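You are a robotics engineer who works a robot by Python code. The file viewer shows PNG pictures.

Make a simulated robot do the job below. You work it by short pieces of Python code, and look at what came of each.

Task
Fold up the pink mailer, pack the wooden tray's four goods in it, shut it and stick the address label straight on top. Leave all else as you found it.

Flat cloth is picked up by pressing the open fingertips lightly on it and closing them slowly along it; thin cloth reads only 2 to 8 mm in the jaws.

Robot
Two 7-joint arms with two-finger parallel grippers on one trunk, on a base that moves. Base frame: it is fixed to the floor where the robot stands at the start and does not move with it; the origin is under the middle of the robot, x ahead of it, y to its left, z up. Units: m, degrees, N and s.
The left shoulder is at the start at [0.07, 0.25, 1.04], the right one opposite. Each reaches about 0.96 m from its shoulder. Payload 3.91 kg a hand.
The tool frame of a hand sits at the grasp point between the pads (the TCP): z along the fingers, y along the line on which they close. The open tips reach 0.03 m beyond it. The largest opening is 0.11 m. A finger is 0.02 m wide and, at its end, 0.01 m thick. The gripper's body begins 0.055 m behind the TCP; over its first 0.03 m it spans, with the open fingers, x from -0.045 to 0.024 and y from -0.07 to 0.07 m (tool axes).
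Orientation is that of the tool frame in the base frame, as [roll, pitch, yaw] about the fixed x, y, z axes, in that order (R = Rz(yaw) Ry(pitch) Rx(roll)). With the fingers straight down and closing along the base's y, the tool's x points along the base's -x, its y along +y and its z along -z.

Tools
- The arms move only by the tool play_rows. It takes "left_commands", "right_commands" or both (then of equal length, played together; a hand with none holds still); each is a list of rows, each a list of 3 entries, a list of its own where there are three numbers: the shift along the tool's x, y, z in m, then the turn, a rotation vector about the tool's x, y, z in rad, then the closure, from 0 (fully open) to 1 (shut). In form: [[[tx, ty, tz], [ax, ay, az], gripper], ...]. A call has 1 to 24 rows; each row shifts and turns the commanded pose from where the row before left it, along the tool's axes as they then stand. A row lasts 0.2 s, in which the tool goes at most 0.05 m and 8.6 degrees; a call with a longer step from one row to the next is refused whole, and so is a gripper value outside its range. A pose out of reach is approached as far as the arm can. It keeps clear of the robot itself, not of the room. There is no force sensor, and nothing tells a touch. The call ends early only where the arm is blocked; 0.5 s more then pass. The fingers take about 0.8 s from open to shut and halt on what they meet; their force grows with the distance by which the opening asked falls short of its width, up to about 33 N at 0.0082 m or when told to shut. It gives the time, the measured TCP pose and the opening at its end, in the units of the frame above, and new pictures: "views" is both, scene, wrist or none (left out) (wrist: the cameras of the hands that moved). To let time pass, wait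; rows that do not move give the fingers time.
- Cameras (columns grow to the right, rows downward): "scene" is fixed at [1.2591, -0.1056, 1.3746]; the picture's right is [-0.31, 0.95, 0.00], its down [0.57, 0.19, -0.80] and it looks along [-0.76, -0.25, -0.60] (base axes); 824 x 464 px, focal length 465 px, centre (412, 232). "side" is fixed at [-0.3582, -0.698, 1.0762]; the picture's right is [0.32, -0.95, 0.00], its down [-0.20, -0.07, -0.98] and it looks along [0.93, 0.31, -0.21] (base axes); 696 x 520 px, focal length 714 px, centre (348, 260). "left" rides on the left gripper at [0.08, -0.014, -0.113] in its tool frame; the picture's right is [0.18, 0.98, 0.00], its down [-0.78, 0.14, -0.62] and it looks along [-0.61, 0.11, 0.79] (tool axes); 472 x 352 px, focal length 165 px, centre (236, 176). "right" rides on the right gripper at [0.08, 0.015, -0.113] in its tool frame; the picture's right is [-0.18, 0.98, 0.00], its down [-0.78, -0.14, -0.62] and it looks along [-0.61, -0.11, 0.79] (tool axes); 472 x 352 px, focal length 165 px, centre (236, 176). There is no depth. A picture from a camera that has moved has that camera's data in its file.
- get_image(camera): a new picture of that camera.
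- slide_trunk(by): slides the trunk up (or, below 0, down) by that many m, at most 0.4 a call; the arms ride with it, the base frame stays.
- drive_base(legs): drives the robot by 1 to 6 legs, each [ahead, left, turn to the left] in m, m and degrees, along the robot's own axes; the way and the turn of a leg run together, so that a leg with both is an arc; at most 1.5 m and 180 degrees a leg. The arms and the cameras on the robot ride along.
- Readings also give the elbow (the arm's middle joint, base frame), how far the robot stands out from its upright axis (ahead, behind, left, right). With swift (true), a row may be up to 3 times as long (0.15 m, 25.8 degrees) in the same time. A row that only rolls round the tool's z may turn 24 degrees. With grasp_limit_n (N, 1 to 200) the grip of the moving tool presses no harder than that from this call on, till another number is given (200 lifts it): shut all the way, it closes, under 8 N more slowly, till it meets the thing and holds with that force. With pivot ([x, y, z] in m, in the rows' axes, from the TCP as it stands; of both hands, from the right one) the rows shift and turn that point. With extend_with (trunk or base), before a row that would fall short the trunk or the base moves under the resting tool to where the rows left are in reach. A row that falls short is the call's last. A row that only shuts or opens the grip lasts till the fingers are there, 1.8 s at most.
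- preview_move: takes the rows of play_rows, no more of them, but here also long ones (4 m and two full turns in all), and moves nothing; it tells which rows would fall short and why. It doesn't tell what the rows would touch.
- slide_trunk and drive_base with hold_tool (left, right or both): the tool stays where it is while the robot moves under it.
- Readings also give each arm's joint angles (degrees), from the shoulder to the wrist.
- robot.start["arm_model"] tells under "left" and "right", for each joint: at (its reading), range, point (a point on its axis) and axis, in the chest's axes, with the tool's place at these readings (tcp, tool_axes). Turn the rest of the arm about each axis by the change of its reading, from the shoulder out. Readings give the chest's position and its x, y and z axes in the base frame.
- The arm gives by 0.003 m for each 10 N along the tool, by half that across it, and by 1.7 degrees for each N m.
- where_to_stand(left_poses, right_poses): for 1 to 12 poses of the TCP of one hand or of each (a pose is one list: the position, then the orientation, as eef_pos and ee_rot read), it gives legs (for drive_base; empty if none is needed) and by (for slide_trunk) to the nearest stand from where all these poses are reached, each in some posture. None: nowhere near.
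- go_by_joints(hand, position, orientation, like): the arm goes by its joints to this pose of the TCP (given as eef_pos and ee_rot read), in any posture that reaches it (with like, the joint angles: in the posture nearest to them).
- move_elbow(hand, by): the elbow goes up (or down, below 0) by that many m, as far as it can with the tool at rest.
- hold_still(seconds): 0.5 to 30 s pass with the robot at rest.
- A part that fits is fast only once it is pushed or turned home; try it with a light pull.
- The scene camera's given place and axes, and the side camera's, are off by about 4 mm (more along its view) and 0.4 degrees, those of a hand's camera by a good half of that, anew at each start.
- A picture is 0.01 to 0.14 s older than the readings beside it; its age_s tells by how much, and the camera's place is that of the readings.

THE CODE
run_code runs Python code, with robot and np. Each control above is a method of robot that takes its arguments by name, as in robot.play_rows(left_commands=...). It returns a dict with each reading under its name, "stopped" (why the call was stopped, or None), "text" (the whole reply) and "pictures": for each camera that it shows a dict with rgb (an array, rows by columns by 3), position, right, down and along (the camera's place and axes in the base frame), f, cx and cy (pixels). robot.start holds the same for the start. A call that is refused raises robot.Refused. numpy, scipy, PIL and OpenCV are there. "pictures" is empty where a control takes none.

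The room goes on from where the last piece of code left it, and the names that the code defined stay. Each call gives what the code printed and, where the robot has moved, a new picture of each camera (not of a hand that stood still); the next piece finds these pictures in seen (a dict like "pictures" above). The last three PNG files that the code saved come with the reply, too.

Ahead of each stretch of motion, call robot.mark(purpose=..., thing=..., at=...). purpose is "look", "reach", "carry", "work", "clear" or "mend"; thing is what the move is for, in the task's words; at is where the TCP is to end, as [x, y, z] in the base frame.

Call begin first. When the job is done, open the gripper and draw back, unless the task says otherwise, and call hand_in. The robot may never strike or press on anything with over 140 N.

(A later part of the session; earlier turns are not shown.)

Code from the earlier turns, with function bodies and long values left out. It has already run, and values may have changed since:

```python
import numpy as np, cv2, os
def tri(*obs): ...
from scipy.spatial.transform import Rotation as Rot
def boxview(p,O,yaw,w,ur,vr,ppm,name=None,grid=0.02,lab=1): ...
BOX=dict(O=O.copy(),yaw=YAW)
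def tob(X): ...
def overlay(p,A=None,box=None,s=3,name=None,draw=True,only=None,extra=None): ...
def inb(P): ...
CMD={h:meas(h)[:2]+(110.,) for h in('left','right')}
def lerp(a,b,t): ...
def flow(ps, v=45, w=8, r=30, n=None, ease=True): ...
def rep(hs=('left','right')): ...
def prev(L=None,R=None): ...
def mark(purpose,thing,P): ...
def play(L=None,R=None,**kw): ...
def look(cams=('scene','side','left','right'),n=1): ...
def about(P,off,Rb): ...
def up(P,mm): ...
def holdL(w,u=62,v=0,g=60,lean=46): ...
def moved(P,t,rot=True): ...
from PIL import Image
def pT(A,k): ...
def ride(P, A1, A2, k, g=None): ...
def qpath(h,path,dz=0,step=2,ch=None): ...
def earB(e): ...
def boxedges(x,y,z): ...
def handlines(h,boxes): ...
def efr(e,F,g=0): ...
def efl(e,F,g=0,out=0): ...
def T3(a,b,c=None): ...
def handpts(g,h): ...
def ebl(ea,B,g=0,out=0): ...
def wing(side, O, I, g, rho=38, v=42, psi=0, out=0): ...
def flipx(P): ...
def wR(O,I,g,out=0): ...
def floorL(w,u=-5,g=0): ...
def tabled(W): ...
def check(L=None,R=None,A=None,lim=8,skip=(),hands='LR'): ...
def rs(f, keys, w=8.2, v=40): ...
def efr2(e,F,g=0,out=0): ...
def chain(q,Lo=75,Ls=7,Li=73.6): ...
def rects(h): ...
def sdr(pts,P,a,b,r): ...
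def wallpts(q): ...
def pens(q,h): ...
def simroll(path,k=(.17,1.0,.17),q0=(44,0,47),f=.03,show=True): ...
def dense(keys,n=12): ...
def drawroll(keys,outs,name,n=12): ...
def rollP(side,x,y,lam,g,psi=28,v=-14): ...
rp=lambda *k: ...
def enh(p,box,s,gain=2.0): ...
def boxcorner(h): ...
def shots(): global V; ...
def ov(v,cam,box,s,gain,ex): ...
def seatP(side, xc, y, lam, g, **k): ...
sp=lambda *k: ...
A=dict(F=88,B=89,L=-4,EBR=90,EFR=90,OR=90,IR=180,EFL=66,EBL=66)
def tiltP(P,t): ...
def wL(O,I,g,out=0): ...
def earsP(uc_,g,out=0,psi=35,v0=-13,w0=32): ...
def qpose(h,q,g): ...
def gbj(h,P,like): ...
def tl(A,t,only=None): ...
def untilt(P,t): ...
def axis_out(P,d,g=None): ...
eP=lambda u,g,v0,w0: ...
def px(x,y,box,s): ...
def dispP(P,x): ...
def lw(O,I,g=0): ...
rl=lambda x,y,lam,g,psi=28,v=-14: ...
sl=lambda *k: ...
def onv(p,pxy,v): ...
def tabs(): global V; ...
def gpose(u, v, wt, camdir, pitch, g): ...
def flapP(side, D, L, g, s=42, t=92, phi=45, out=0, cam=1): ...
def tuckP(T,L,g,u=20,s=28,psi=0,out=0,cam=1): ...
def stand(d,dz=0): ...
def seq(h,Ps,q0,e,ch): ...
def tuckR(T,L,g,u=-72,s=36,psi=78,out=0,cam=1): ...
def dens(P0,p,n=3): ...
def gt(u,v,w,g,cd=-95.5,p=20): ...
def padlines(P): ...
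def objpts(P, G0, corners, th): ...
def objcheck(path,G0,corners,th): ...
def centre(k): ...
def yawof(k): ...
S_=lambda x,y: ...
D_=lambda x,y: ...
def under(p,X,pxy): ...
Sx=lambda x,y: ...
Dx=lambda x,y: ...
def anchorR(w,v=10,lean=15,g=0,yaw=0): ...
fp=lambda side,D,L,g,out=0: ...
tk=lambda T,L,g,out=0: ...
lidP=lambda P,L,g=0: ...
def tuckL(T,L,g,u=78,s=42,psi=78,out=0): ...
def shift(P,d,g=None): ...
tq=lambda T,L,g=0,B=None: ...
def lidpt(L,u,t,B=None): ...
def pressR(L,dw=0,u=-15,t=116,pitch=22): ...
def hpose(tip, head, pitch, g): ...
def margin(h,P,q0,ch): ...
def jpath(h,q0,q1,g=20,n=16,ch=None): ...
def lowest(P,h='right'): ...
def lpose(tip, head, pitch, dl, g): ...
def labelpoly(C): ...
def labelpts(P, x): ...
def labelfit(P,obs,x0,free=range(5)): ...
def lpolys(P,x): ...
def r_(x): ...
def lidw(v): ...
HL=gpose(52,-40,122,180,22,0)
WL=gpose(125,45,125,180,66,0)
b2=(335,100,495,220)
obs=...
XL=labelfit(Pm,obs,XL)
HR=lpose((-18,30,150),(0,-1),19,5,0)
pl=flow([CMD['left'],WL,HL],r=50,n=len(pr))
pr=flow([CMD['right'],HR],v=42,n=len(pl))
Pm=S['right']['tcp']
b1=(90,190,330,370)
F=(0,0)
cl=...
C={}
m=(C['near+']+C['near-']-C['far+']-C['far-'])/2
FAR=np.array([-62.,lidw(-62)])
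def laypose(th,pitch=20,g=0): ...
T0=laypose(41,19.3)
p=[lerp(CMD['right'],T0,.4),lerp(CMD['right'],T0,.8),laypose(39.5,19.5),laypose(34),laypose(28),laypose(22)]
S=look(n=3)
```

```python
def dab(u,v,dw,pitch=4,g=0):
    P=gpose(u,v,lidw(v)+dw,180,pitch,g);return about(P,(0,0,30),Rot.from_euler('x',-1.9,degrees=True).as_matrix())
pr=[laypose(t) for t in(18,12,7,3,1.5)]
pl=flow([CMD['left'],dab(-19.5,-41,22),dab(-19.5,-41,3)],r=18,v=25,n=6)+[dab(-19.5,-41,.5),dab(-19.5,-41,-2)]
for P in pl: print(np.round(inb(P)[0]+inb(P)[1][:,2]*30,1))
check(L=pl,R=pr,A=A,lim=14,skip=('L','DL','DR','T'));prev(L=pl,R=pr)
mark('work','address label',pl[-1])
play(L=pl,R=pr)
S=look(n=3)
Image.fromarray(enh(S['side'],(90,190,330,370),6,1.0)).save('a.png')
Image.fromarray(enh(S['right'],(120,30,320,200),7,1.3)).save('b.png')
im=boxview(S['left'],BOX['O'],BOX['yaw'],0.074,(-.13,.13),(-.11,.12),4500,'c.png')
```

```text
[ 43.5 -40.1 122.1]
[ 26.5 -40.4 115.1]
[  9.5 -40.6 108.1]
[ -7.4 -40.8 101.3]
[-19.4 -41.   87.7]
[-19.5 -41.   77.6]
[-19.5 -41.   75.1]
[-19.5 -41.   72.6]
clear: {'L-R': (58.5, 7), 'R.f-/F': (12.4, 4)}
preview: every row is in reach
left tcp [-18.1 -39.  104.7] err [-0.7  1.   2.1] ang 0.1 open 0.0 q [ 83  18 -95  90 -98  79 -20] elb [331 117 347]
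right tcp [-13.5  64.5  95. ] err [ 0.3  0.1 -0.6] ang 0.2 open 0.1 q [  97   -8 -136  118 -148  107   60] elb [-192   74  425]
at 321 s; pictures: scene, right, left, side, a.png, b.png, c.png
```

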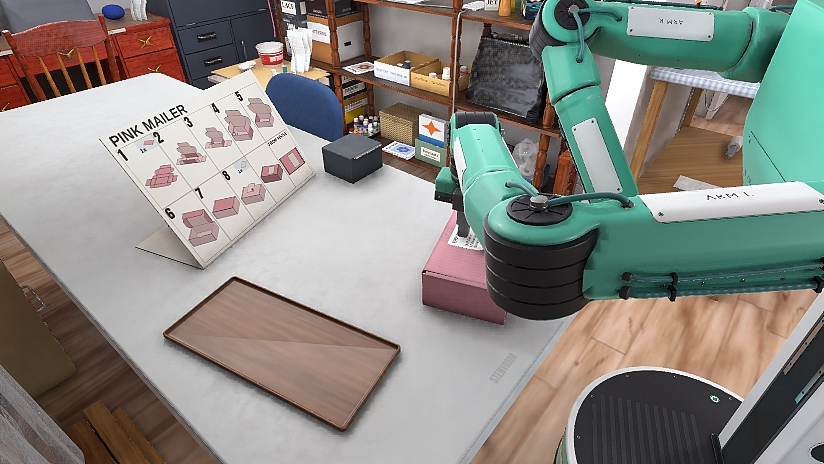

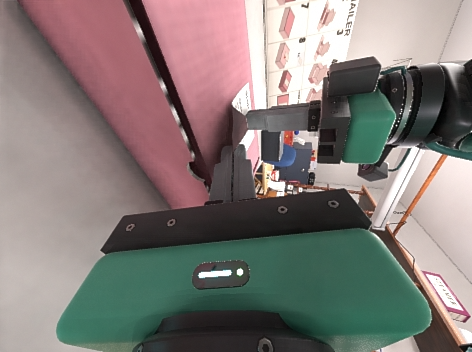

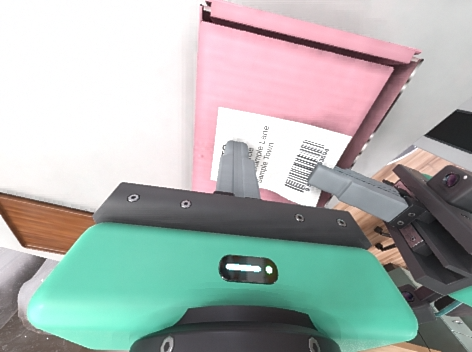

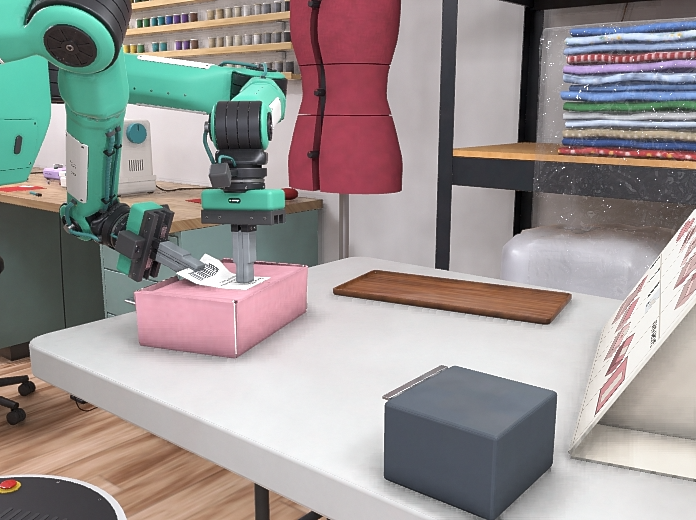

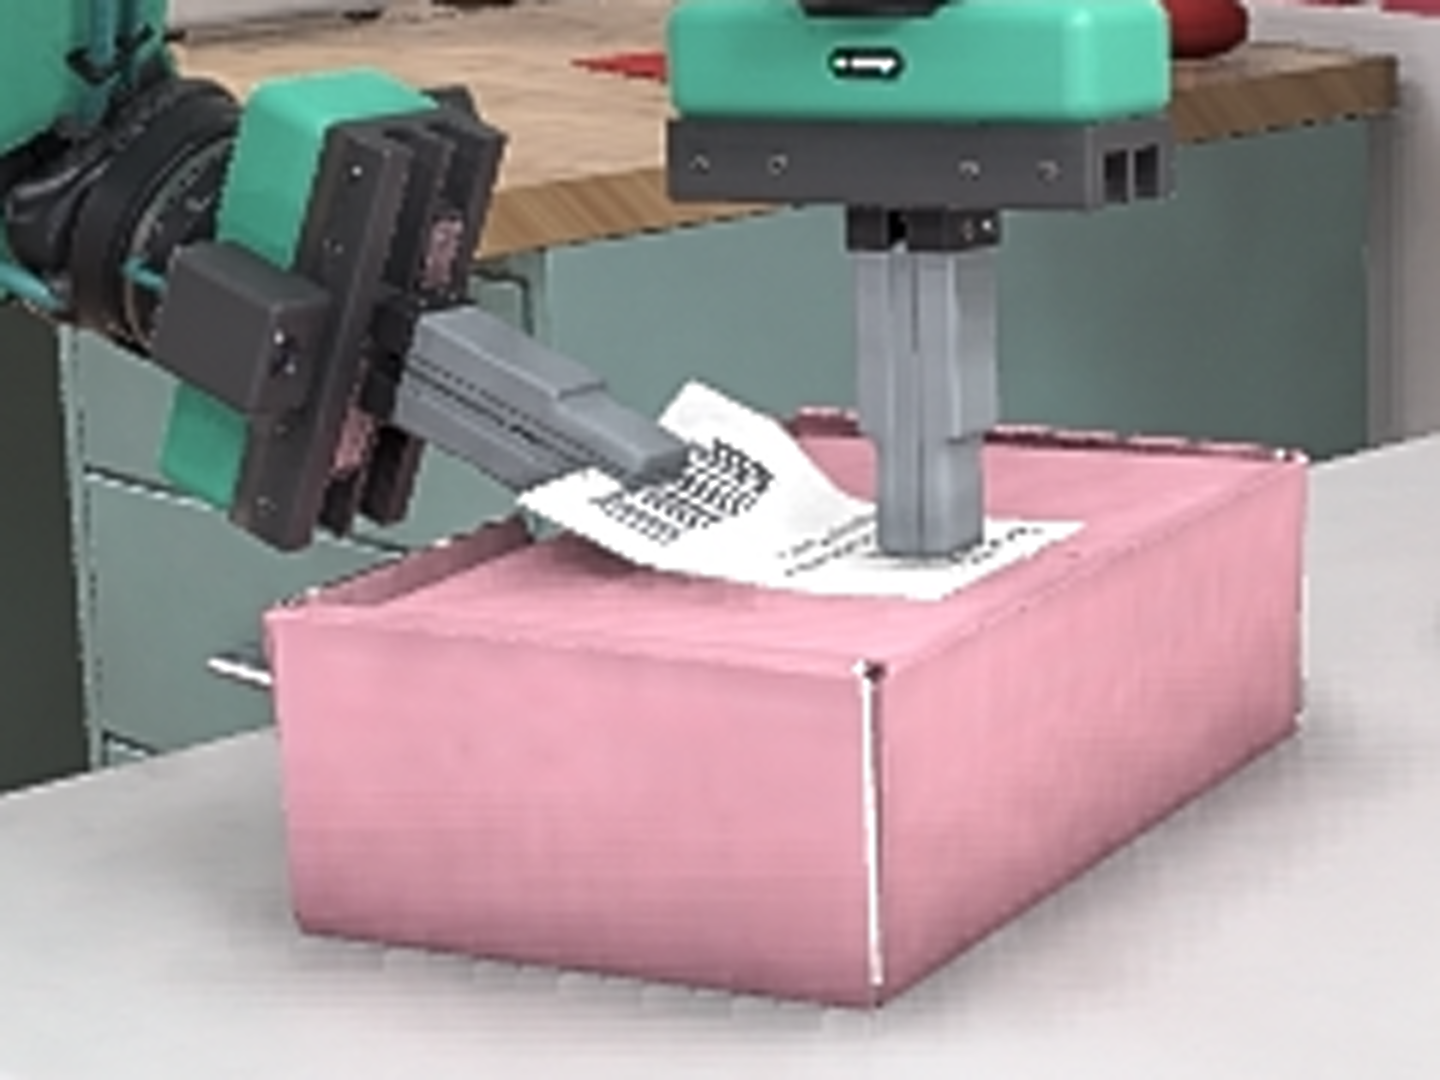

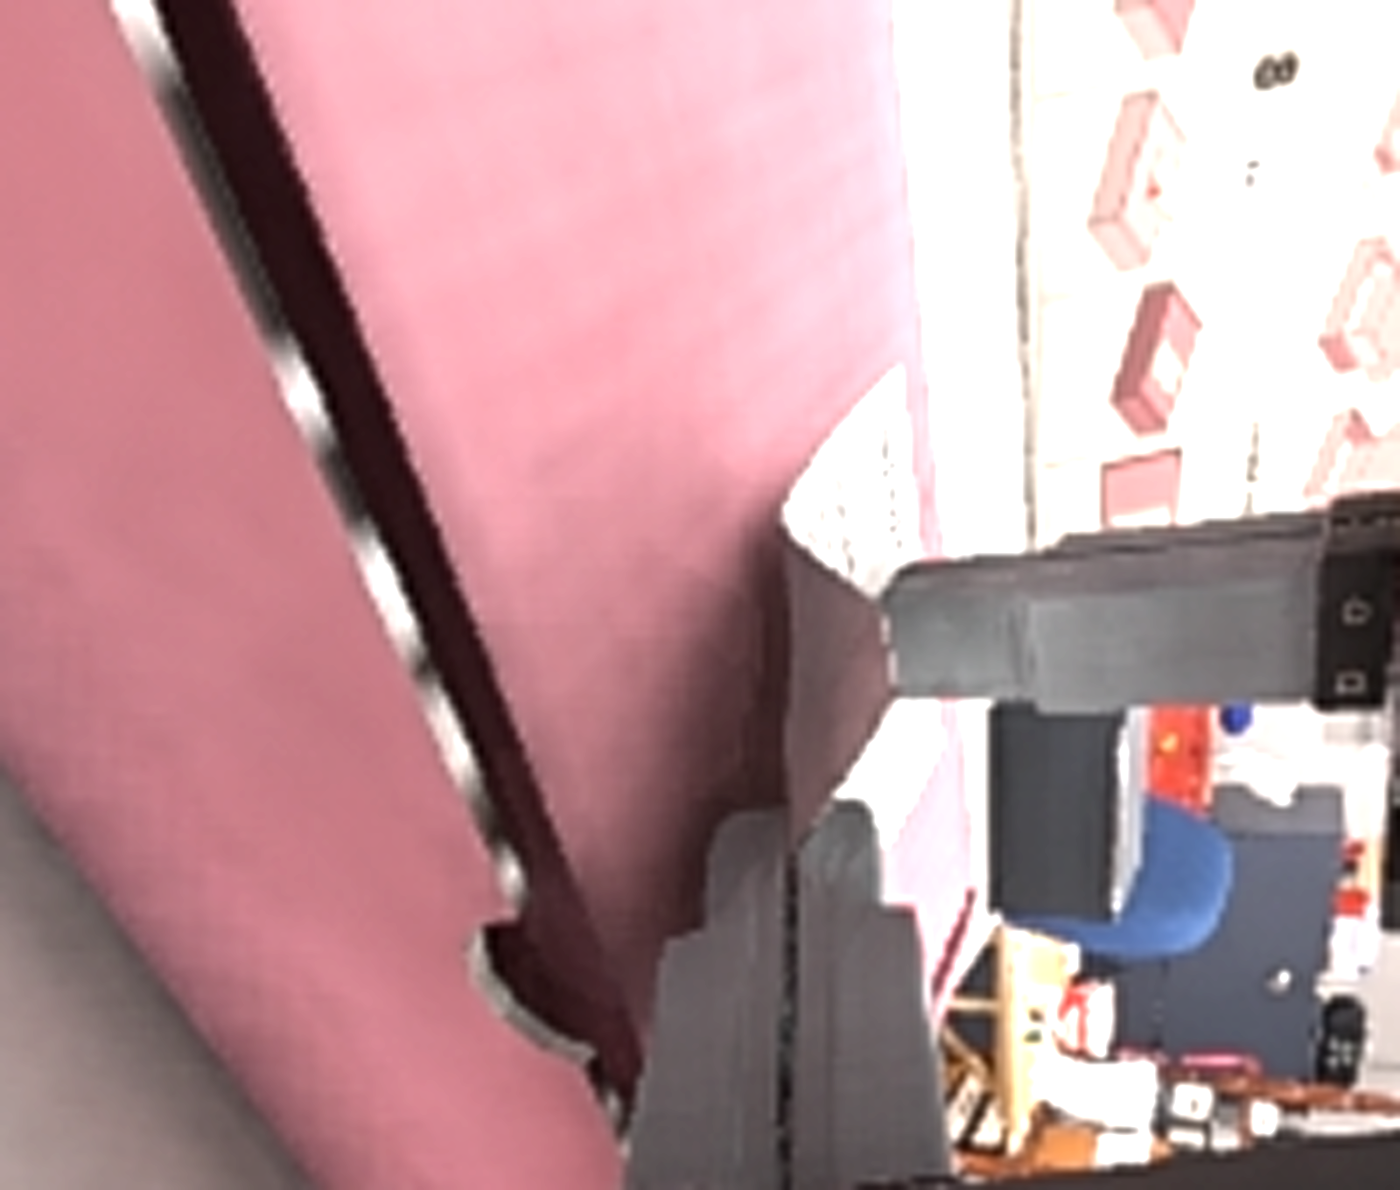

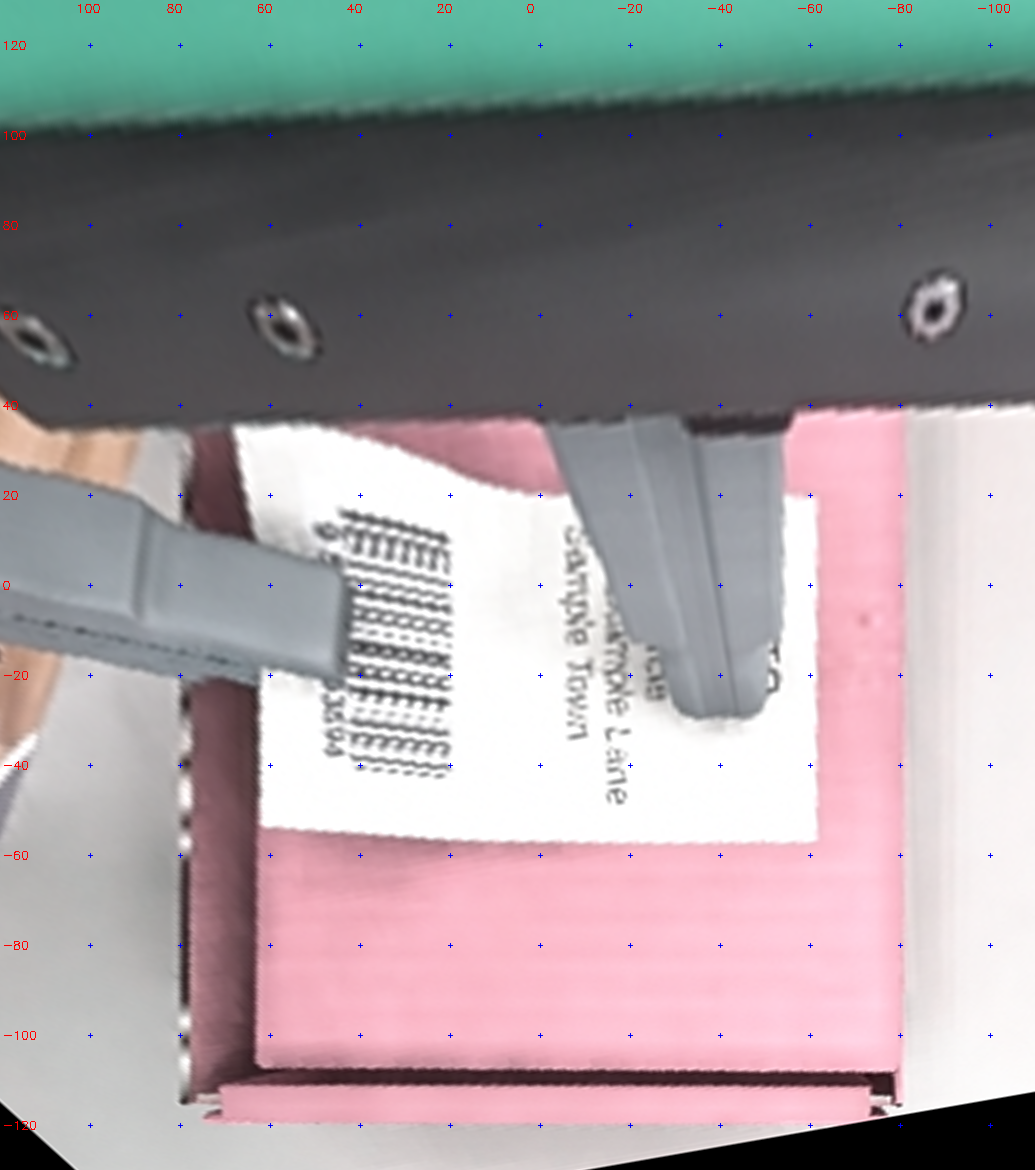

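```python
c0=CMD['right']
def lifty(P,d,g): return (P[0]+P[1][:,1]*d/1000,P[1],g)
o1=lifty(c0,2.5,6);o2=lifty(c0,4.5,9)
out=[o1,o2,axis_out(o2,8,9),axis_out(o2,20,9),axis_out(o2,32,9)]
prev(R=out)
mark('clear','address label',out[-1])
play(R=out)
S=look(n=3)
Image.fromarray(enh(S['side'],(90,190,330,370),6,1.0)).save('a.png')
Image.fromarray(enh(S['right'],(120,30,320,200),7,1.1)).save('b.png')
im=boxview(S['left'],BOX['O'],BOX['yaw'],0.073,(-.13,.13),(-.11,.12),4500,'c.png')
rep()
```

```text
preview: every row is in reach
right tcp [-10.9  93.5 111.3] err [-0.1  0.7  0.5] ang 0.2 open 10.0 q [  97  -10 -134  121 -145  111   61] elb [-185   74  427]
left tcp [-18.1 -38.9 104.7] err [-0.7  1.1  2.1] ang 0.3 open 0.0 q [ 83  18 -95  90 -98  79 -20] elb [331 118 343]
right tcp [-10.9  93.5 111.3] err [-0.1  0.7  0.5] ang 0.2 open 10.0 q [  97  -10 -134  121 -145  111   61] elb [-185   74  427]
at 322 s; pictures: scene, right, side, a.png, b.png, c.png
```

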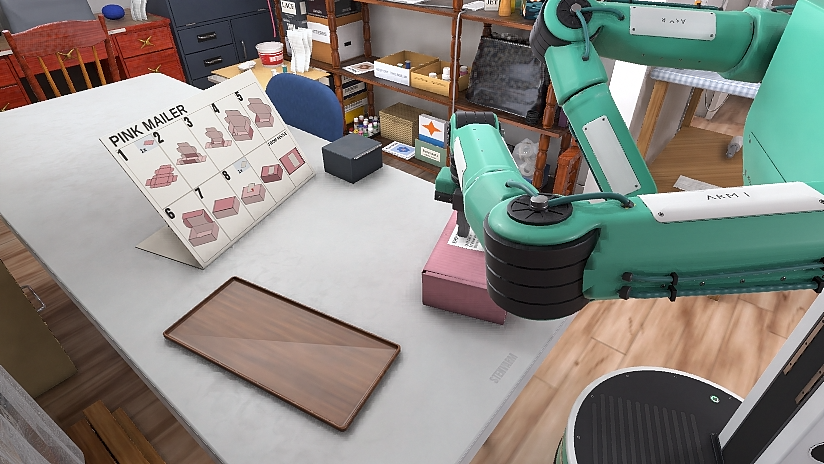

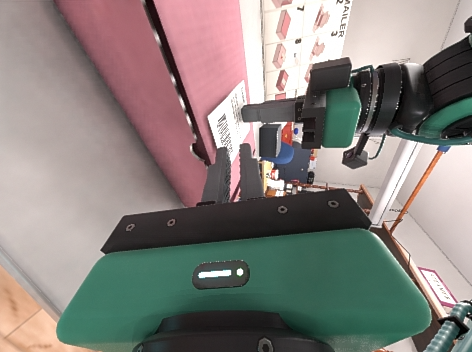

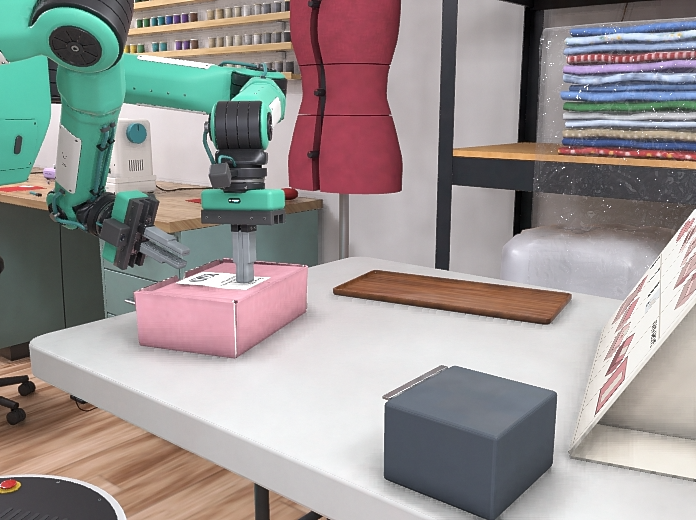

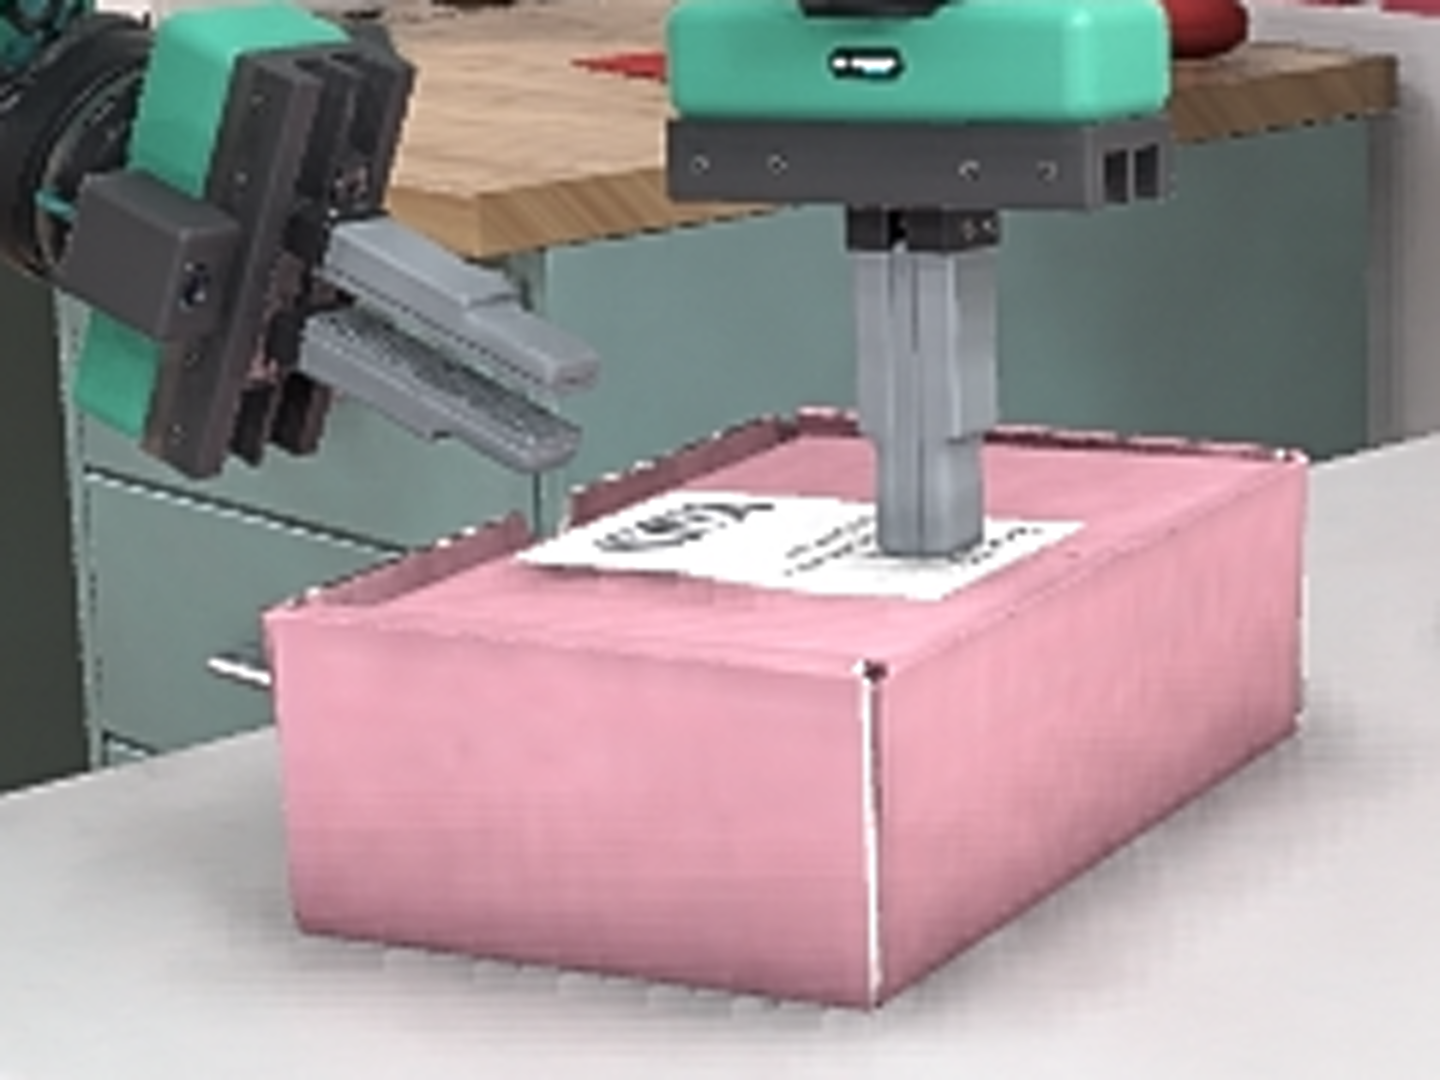

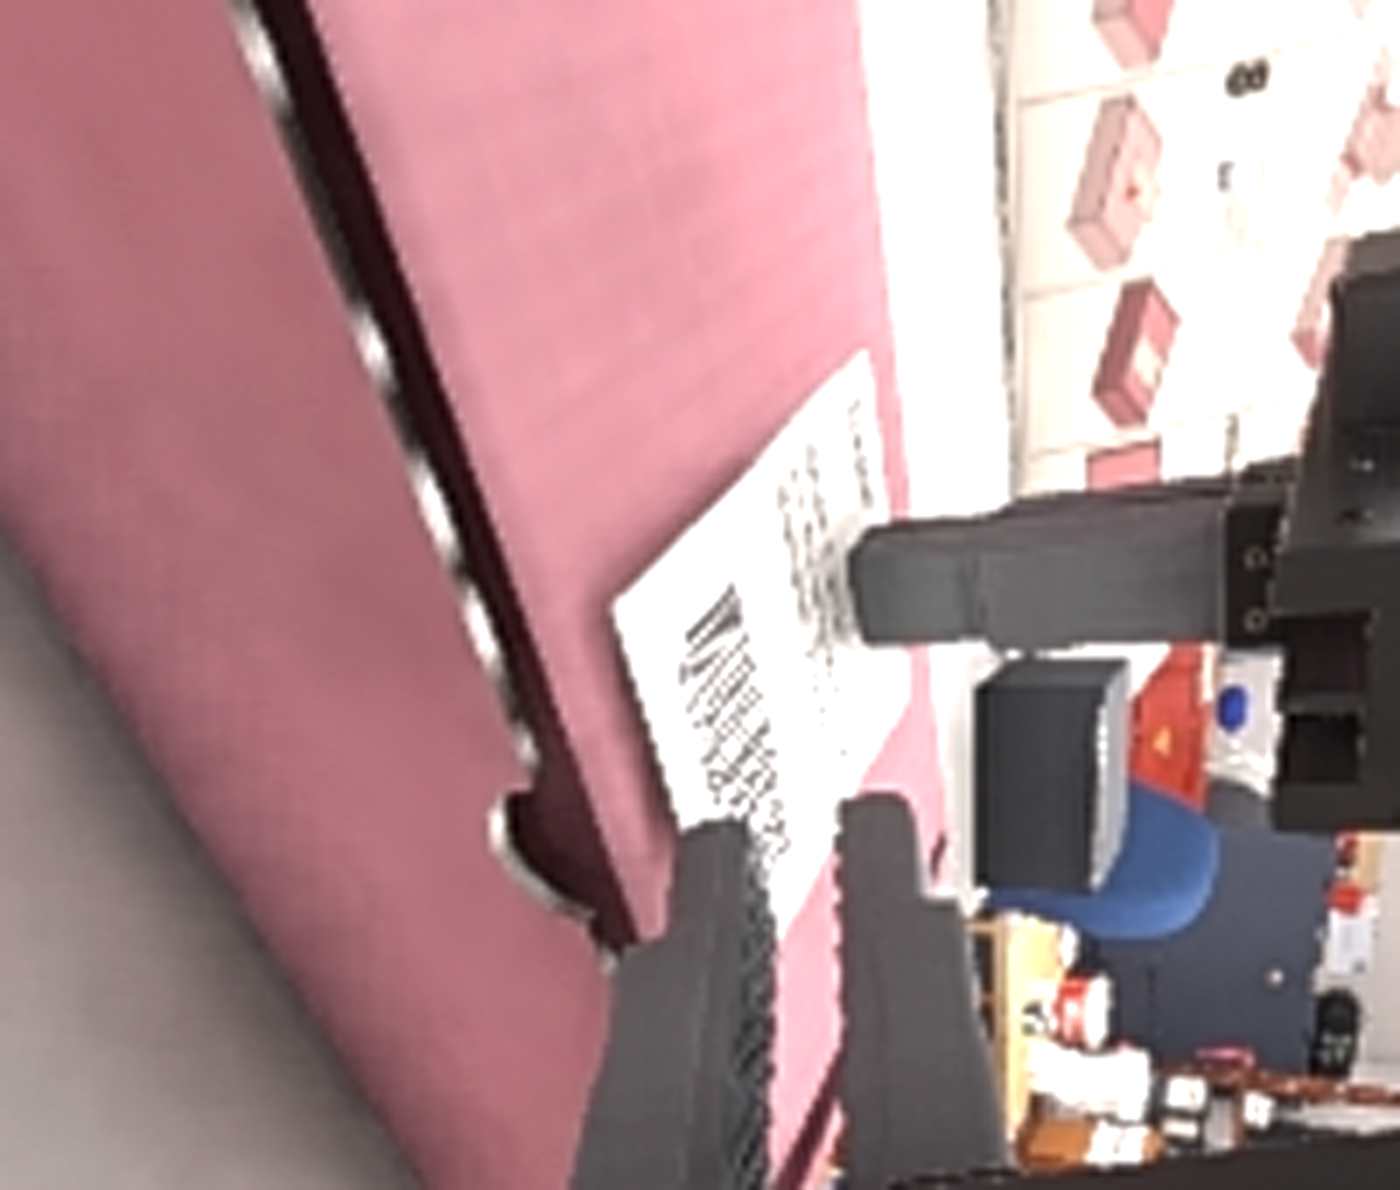

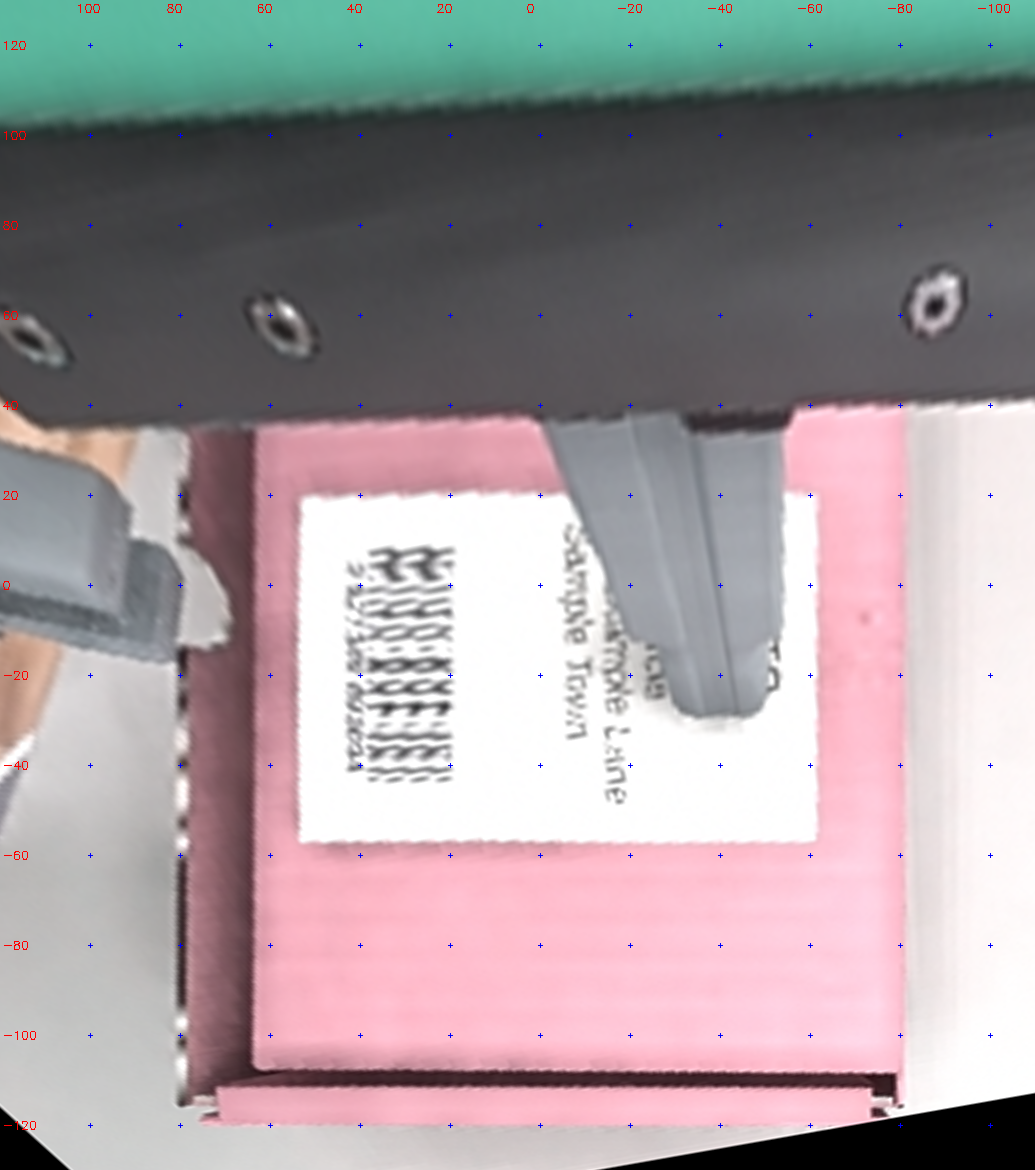

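```python
def hop(a,b,dw,h=7):
    (u0,v0),(u1,v1)=a,b;m=lambda t:(u0+(u1-u0)*t,v0+(v1-v0)*t)
    return [dab(*m(0),h*.6),dab(*m(.5),h+1.5),dab(*m(1),h*.6),dab(*m(1),-.5),dab(*m(1),dw),dab(*m(1),dw)]
p=hop((-19.5,-41),(-19,-4),-3.5,8)
mark('work','address label',p[-1])
play(L=p)
S1=look(n=2)
p=hop((-19,-4),(-19,37),-4.5,8)
mark('work','address label',p[-1])
play(L=p)
S=look(n=3)
Image.fromarray(np.vstack([enh(S1['side'],(130,250,320,310),8,1.0),enh(S['side'],(130,250,320,310),8,1.0)])).save('a.png')
Image.fromarray(np.hstack([enh(S1['right'],(180,60,280,180),7,1.0),enh(S['right'],(180,60,280,180),7,1.0)])).save('b.png')
im=boxview(S['left'],BOX['O'],BOX['yaw'],0.072,(-.13,.06),(-.11,.12),5500,'c.png')
```

```text
left tcp [-16.5  -0.9 103.5] err [0.4 2.1 3.7] ang 0.3 open 0.0 q [ 83  19 -96  98 -99  78 -14] elb [344 122 342]
left tcp [-17.8  40.6 103.6] err [-0.9  2.6  6.1] ang 0.4 open 0.0 q [  83   21  -96  105 -101   79   -8] elb [356 128 339]
at 325 s; pictures: scene, left, side, a.png, b.png, c.png
```

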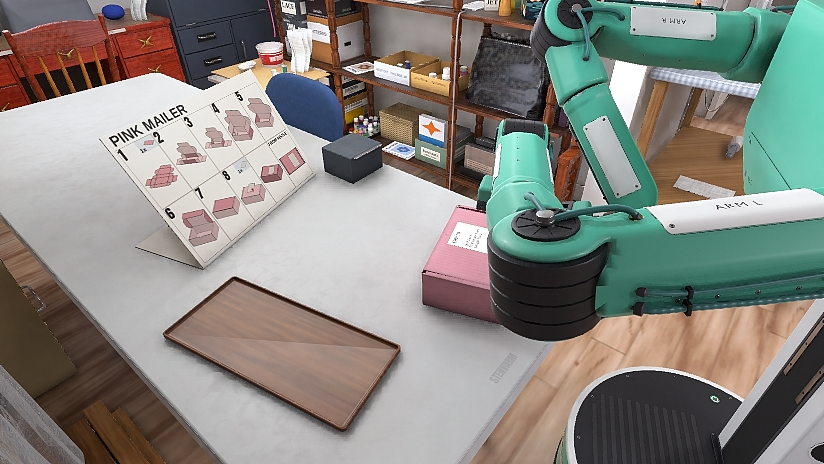

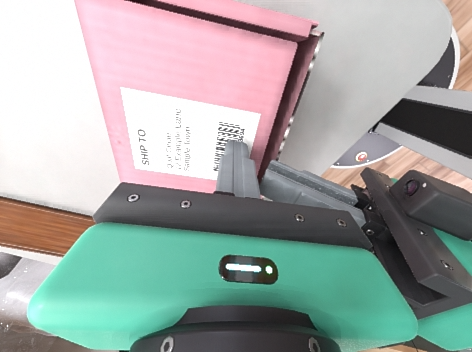

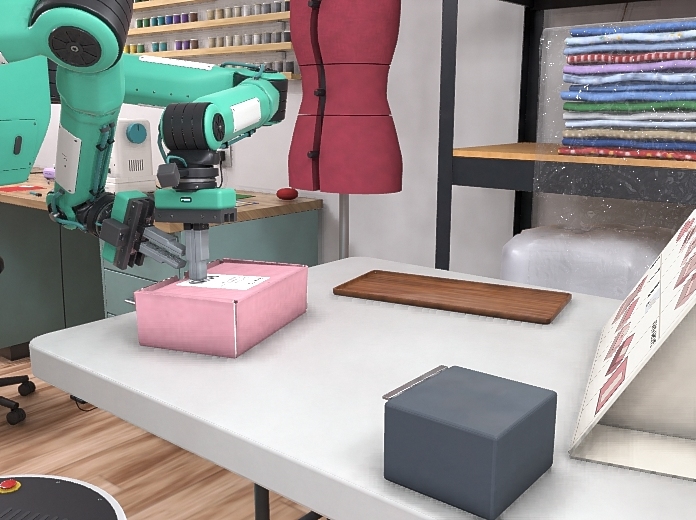

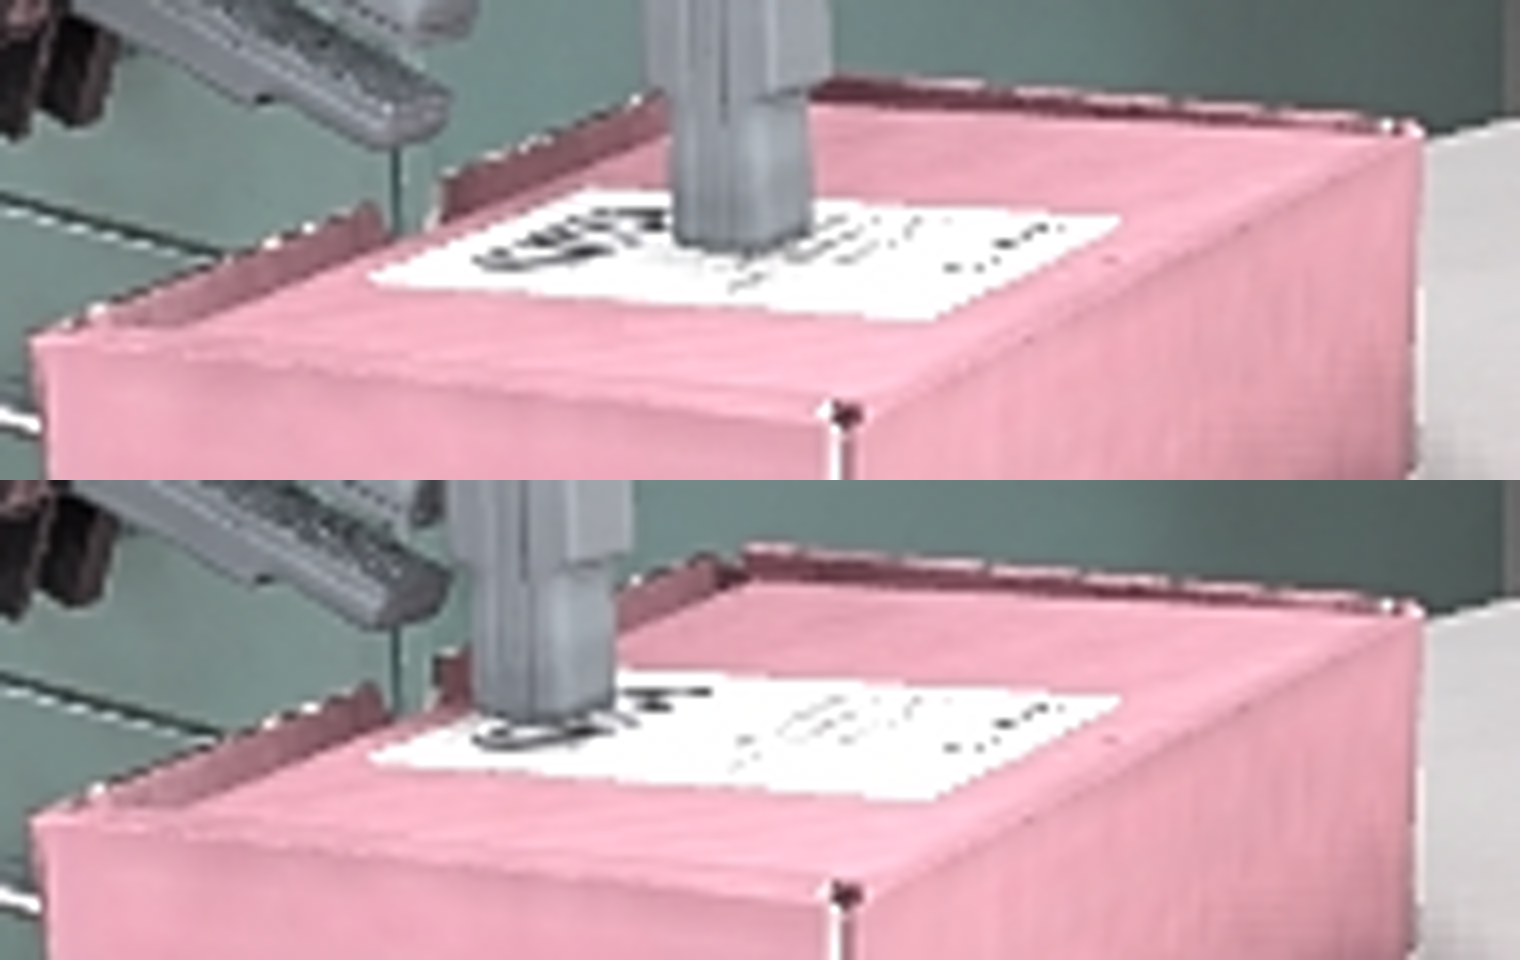

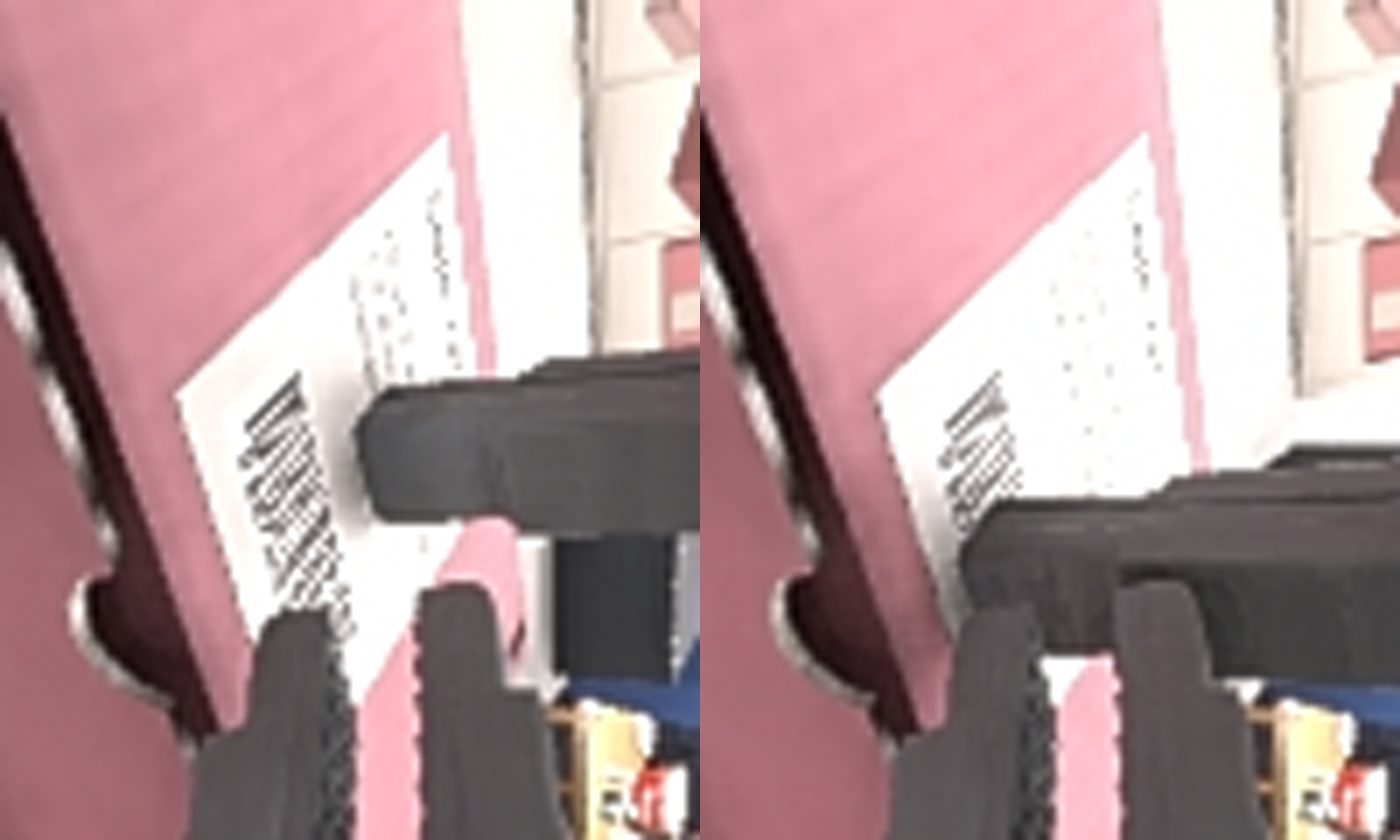

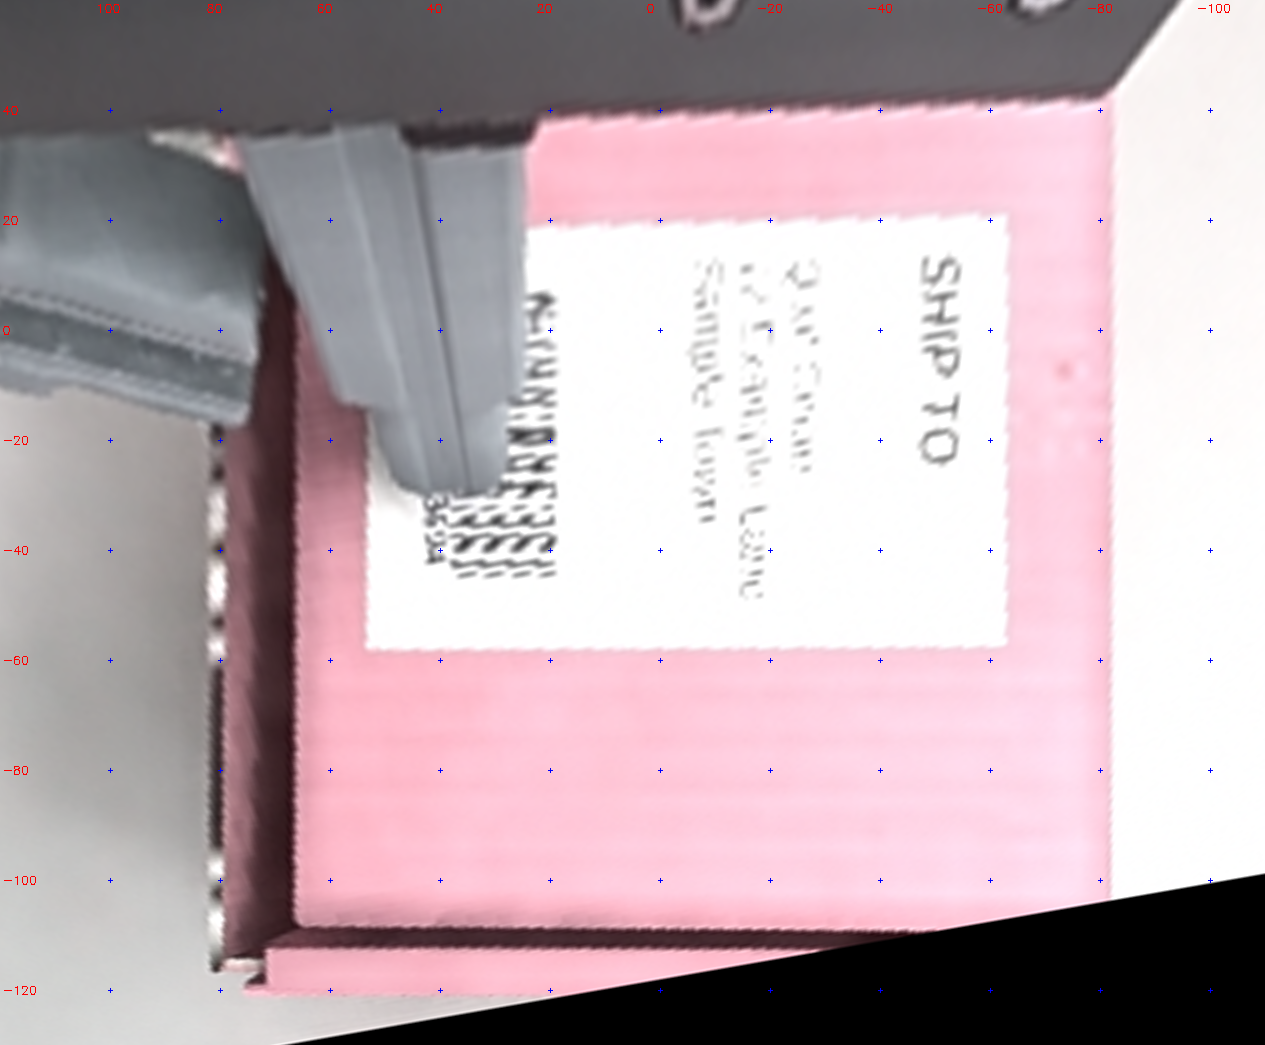

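```python
def hop2(a,b,dw,h=6):
    (u0,v0),(u1,v1)=a,b;m=lambda t:(u0+(u1-u0)*t,v0+(v1-v0)*t)
    return [dab(*m(0),h*.75),dab(*m(.5),h+2),dab(*m(1),h*.75),dab(*m(1),dw),dab(*m(1),dw)]
pts=[(-19,37),(6,39),(6,-5),(6,-48),(-44,-48),(-44,-5),(-44,39)]
pl=[]
for a,b in zip(pts[:-1],pts[1:]): pl+=hop2(a,b,-1.5 if b[1]>20 else -2.5)
c0=CMD['right']
RW=lpose((-50,92,125),(0,-1),28,4,16)
RF=lpose((-270,130,190),(0,-1),45,0,110)
pr=flow([c0,RW,RF],r=40,v=40)
qpath('right',pr,step=3)
check(L=dens(CMD['left'],pl),R=dens(c0,pr),A=A,lim=20,hands='R');prev(R=pr)
print(len(pl),len(pr))
```

```text
0 [  97   -6 -131  125 -146  111   59] err 0.0 [-210   71  427]
3 [  97   16 -125  143 -151  109   47] err 0.0 [-362   70  427]
6 [  98   38 -113  144 -134  100   26] err 61.0 [-502  125  431]
8 [ 104   61 -108  144 -120   84    2] err 74.3 [-614  231  435]
clear: {'L-R': (9.1, 0), 'R.f-/F': (17.3, 0), 'R.f-/L': (19.6, 0)}
preview: right hand would fall short: row 5, 6, 7, 8, 9 (row 5: joint 4 at its end (1 is at the shoulder); short by 0.033 m and 2.0 degrees; the last pose is in reach with the trunk moved by 0.2 m; with extend_with the robot looks for a place from which the rows are in reach)
30 9
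at 325 s; pictures: scene, side
```

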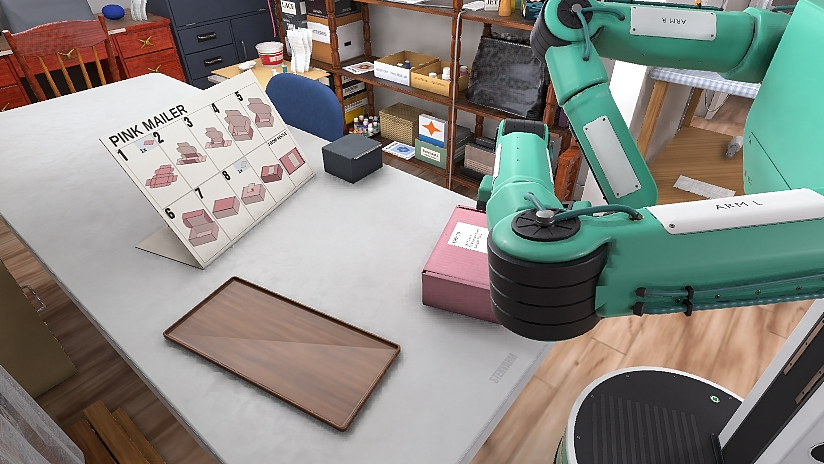

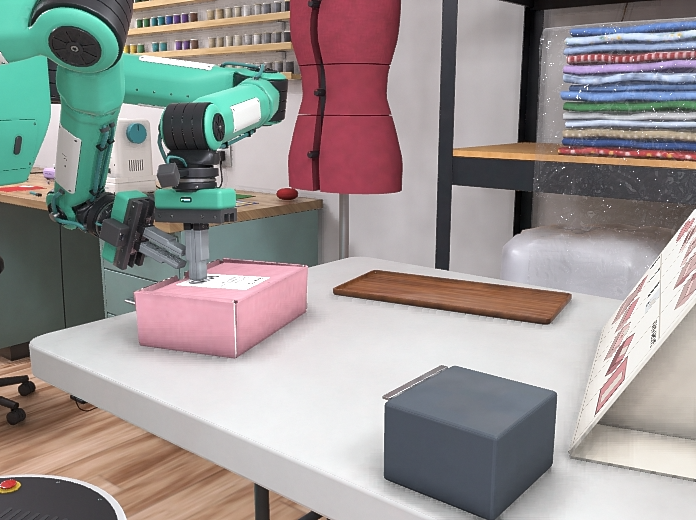

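```python
RW=lpose((-50,84,118),(0,-1),29,4,14)
RF=lpose((-235,75,150),(0,-1),62,0,110)
pr=flow([c0,RW,RF],r=40,v=40)
qpath('right',pr,step=2)
check(L=dens(CMD['left'],pl),R=dens(c0,pr),A=A,lim=22,hands='R');prev(R=pr)
print(len(pl),len(pr))
```

```text
0 [  97   -4 -131  126 -146  110   58] err 0.0 [-218   70  427]
2 [  97   18 -123  138 -147  101   43] err 0.0 [-369   71  427]
4 [  98   41 -116  143 -139   87   23] err 0.0 [-517  134  427]
6 [ 101   56 -112  142 -125   78    5] err 0.0 [-595  206  428]
clear: {'L-R': (8.6, 0), 'R.f-/F': (17.2, 0), 'R.f-/L': (19.3, 0), 'R.f-/T': (20.5, 0)}
preview: every row is in reach
30 7
at 325 s; pictures: scene, side
```

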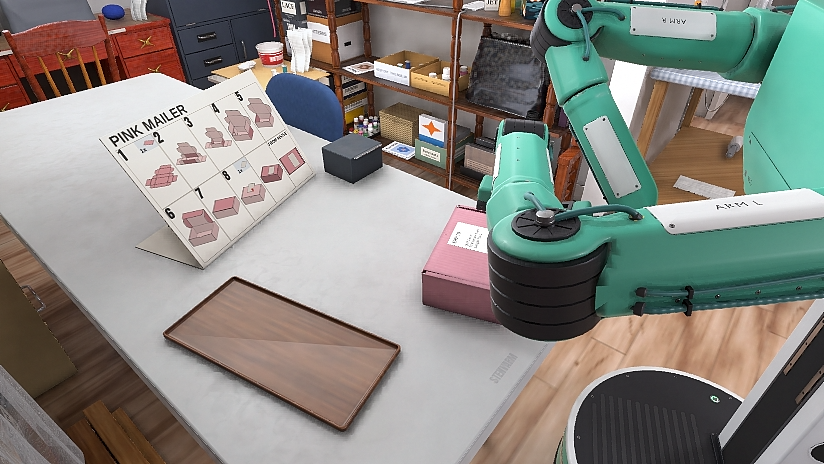

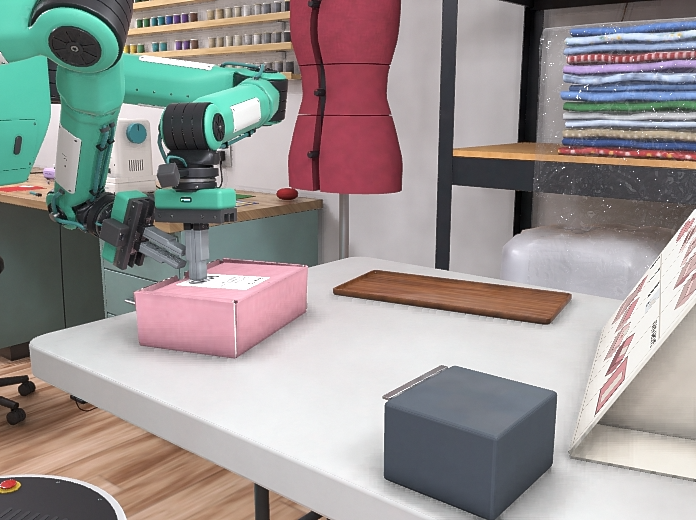

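```python
RW=lpose((-50,82,118),(0,-1),29,4,14)
RF=lpose((-240,52,150),(0,-1),62,0,110)
pr=flow([c0,RW,RF],r=40,v=36)
check(L=dens(CMD['left'],pl),R=dens(c0,pr),A=A,lim=15,hands='R');prev(L=pl[:len(pr)],R=pr)
mark('work','address label',pl[14])
ok=play(L=pl[:15],R=pr)
if ok:
    mark('work','address label',pl[-1])
    play(L=pl[15:])
S=look(n=3)
Image.fromarray(enh(S['side'],(120,230,330,370),6,1.0)).save('a.png')
im=boxview(S['left'],BOX['O'],BOX['yaw'],0.072,(-.13,.06),(-.11,.12),5500,'c.png')
```

```text
clear: {'L-R': (8.1, 0)}
preview: every row is in reach
left tcp [  5.7 -44.9 105.3] err [-2.4  2.1  3. ] ang 0.2 open 0.0 q [ 83  20 -95  91 -97  78 -22] elb [352 124 344]
right tcp [-239.4   66.2  175. ] err [ 0.6  0.1 -1.5] ang 0.3 open 109.9 q [ 113   52 -125  139 -124   70    8] elb [-581  202  477]
left tcp [-42.7  41.3 103.8] err [-0.8  1.3  3.4] ang 0.2 open 0.0 q [  84   17  -97  103 -100   78   -7] elb [333 118 341]
at 331 s; pictures: scene, right, left, side, a.png, c.png
```

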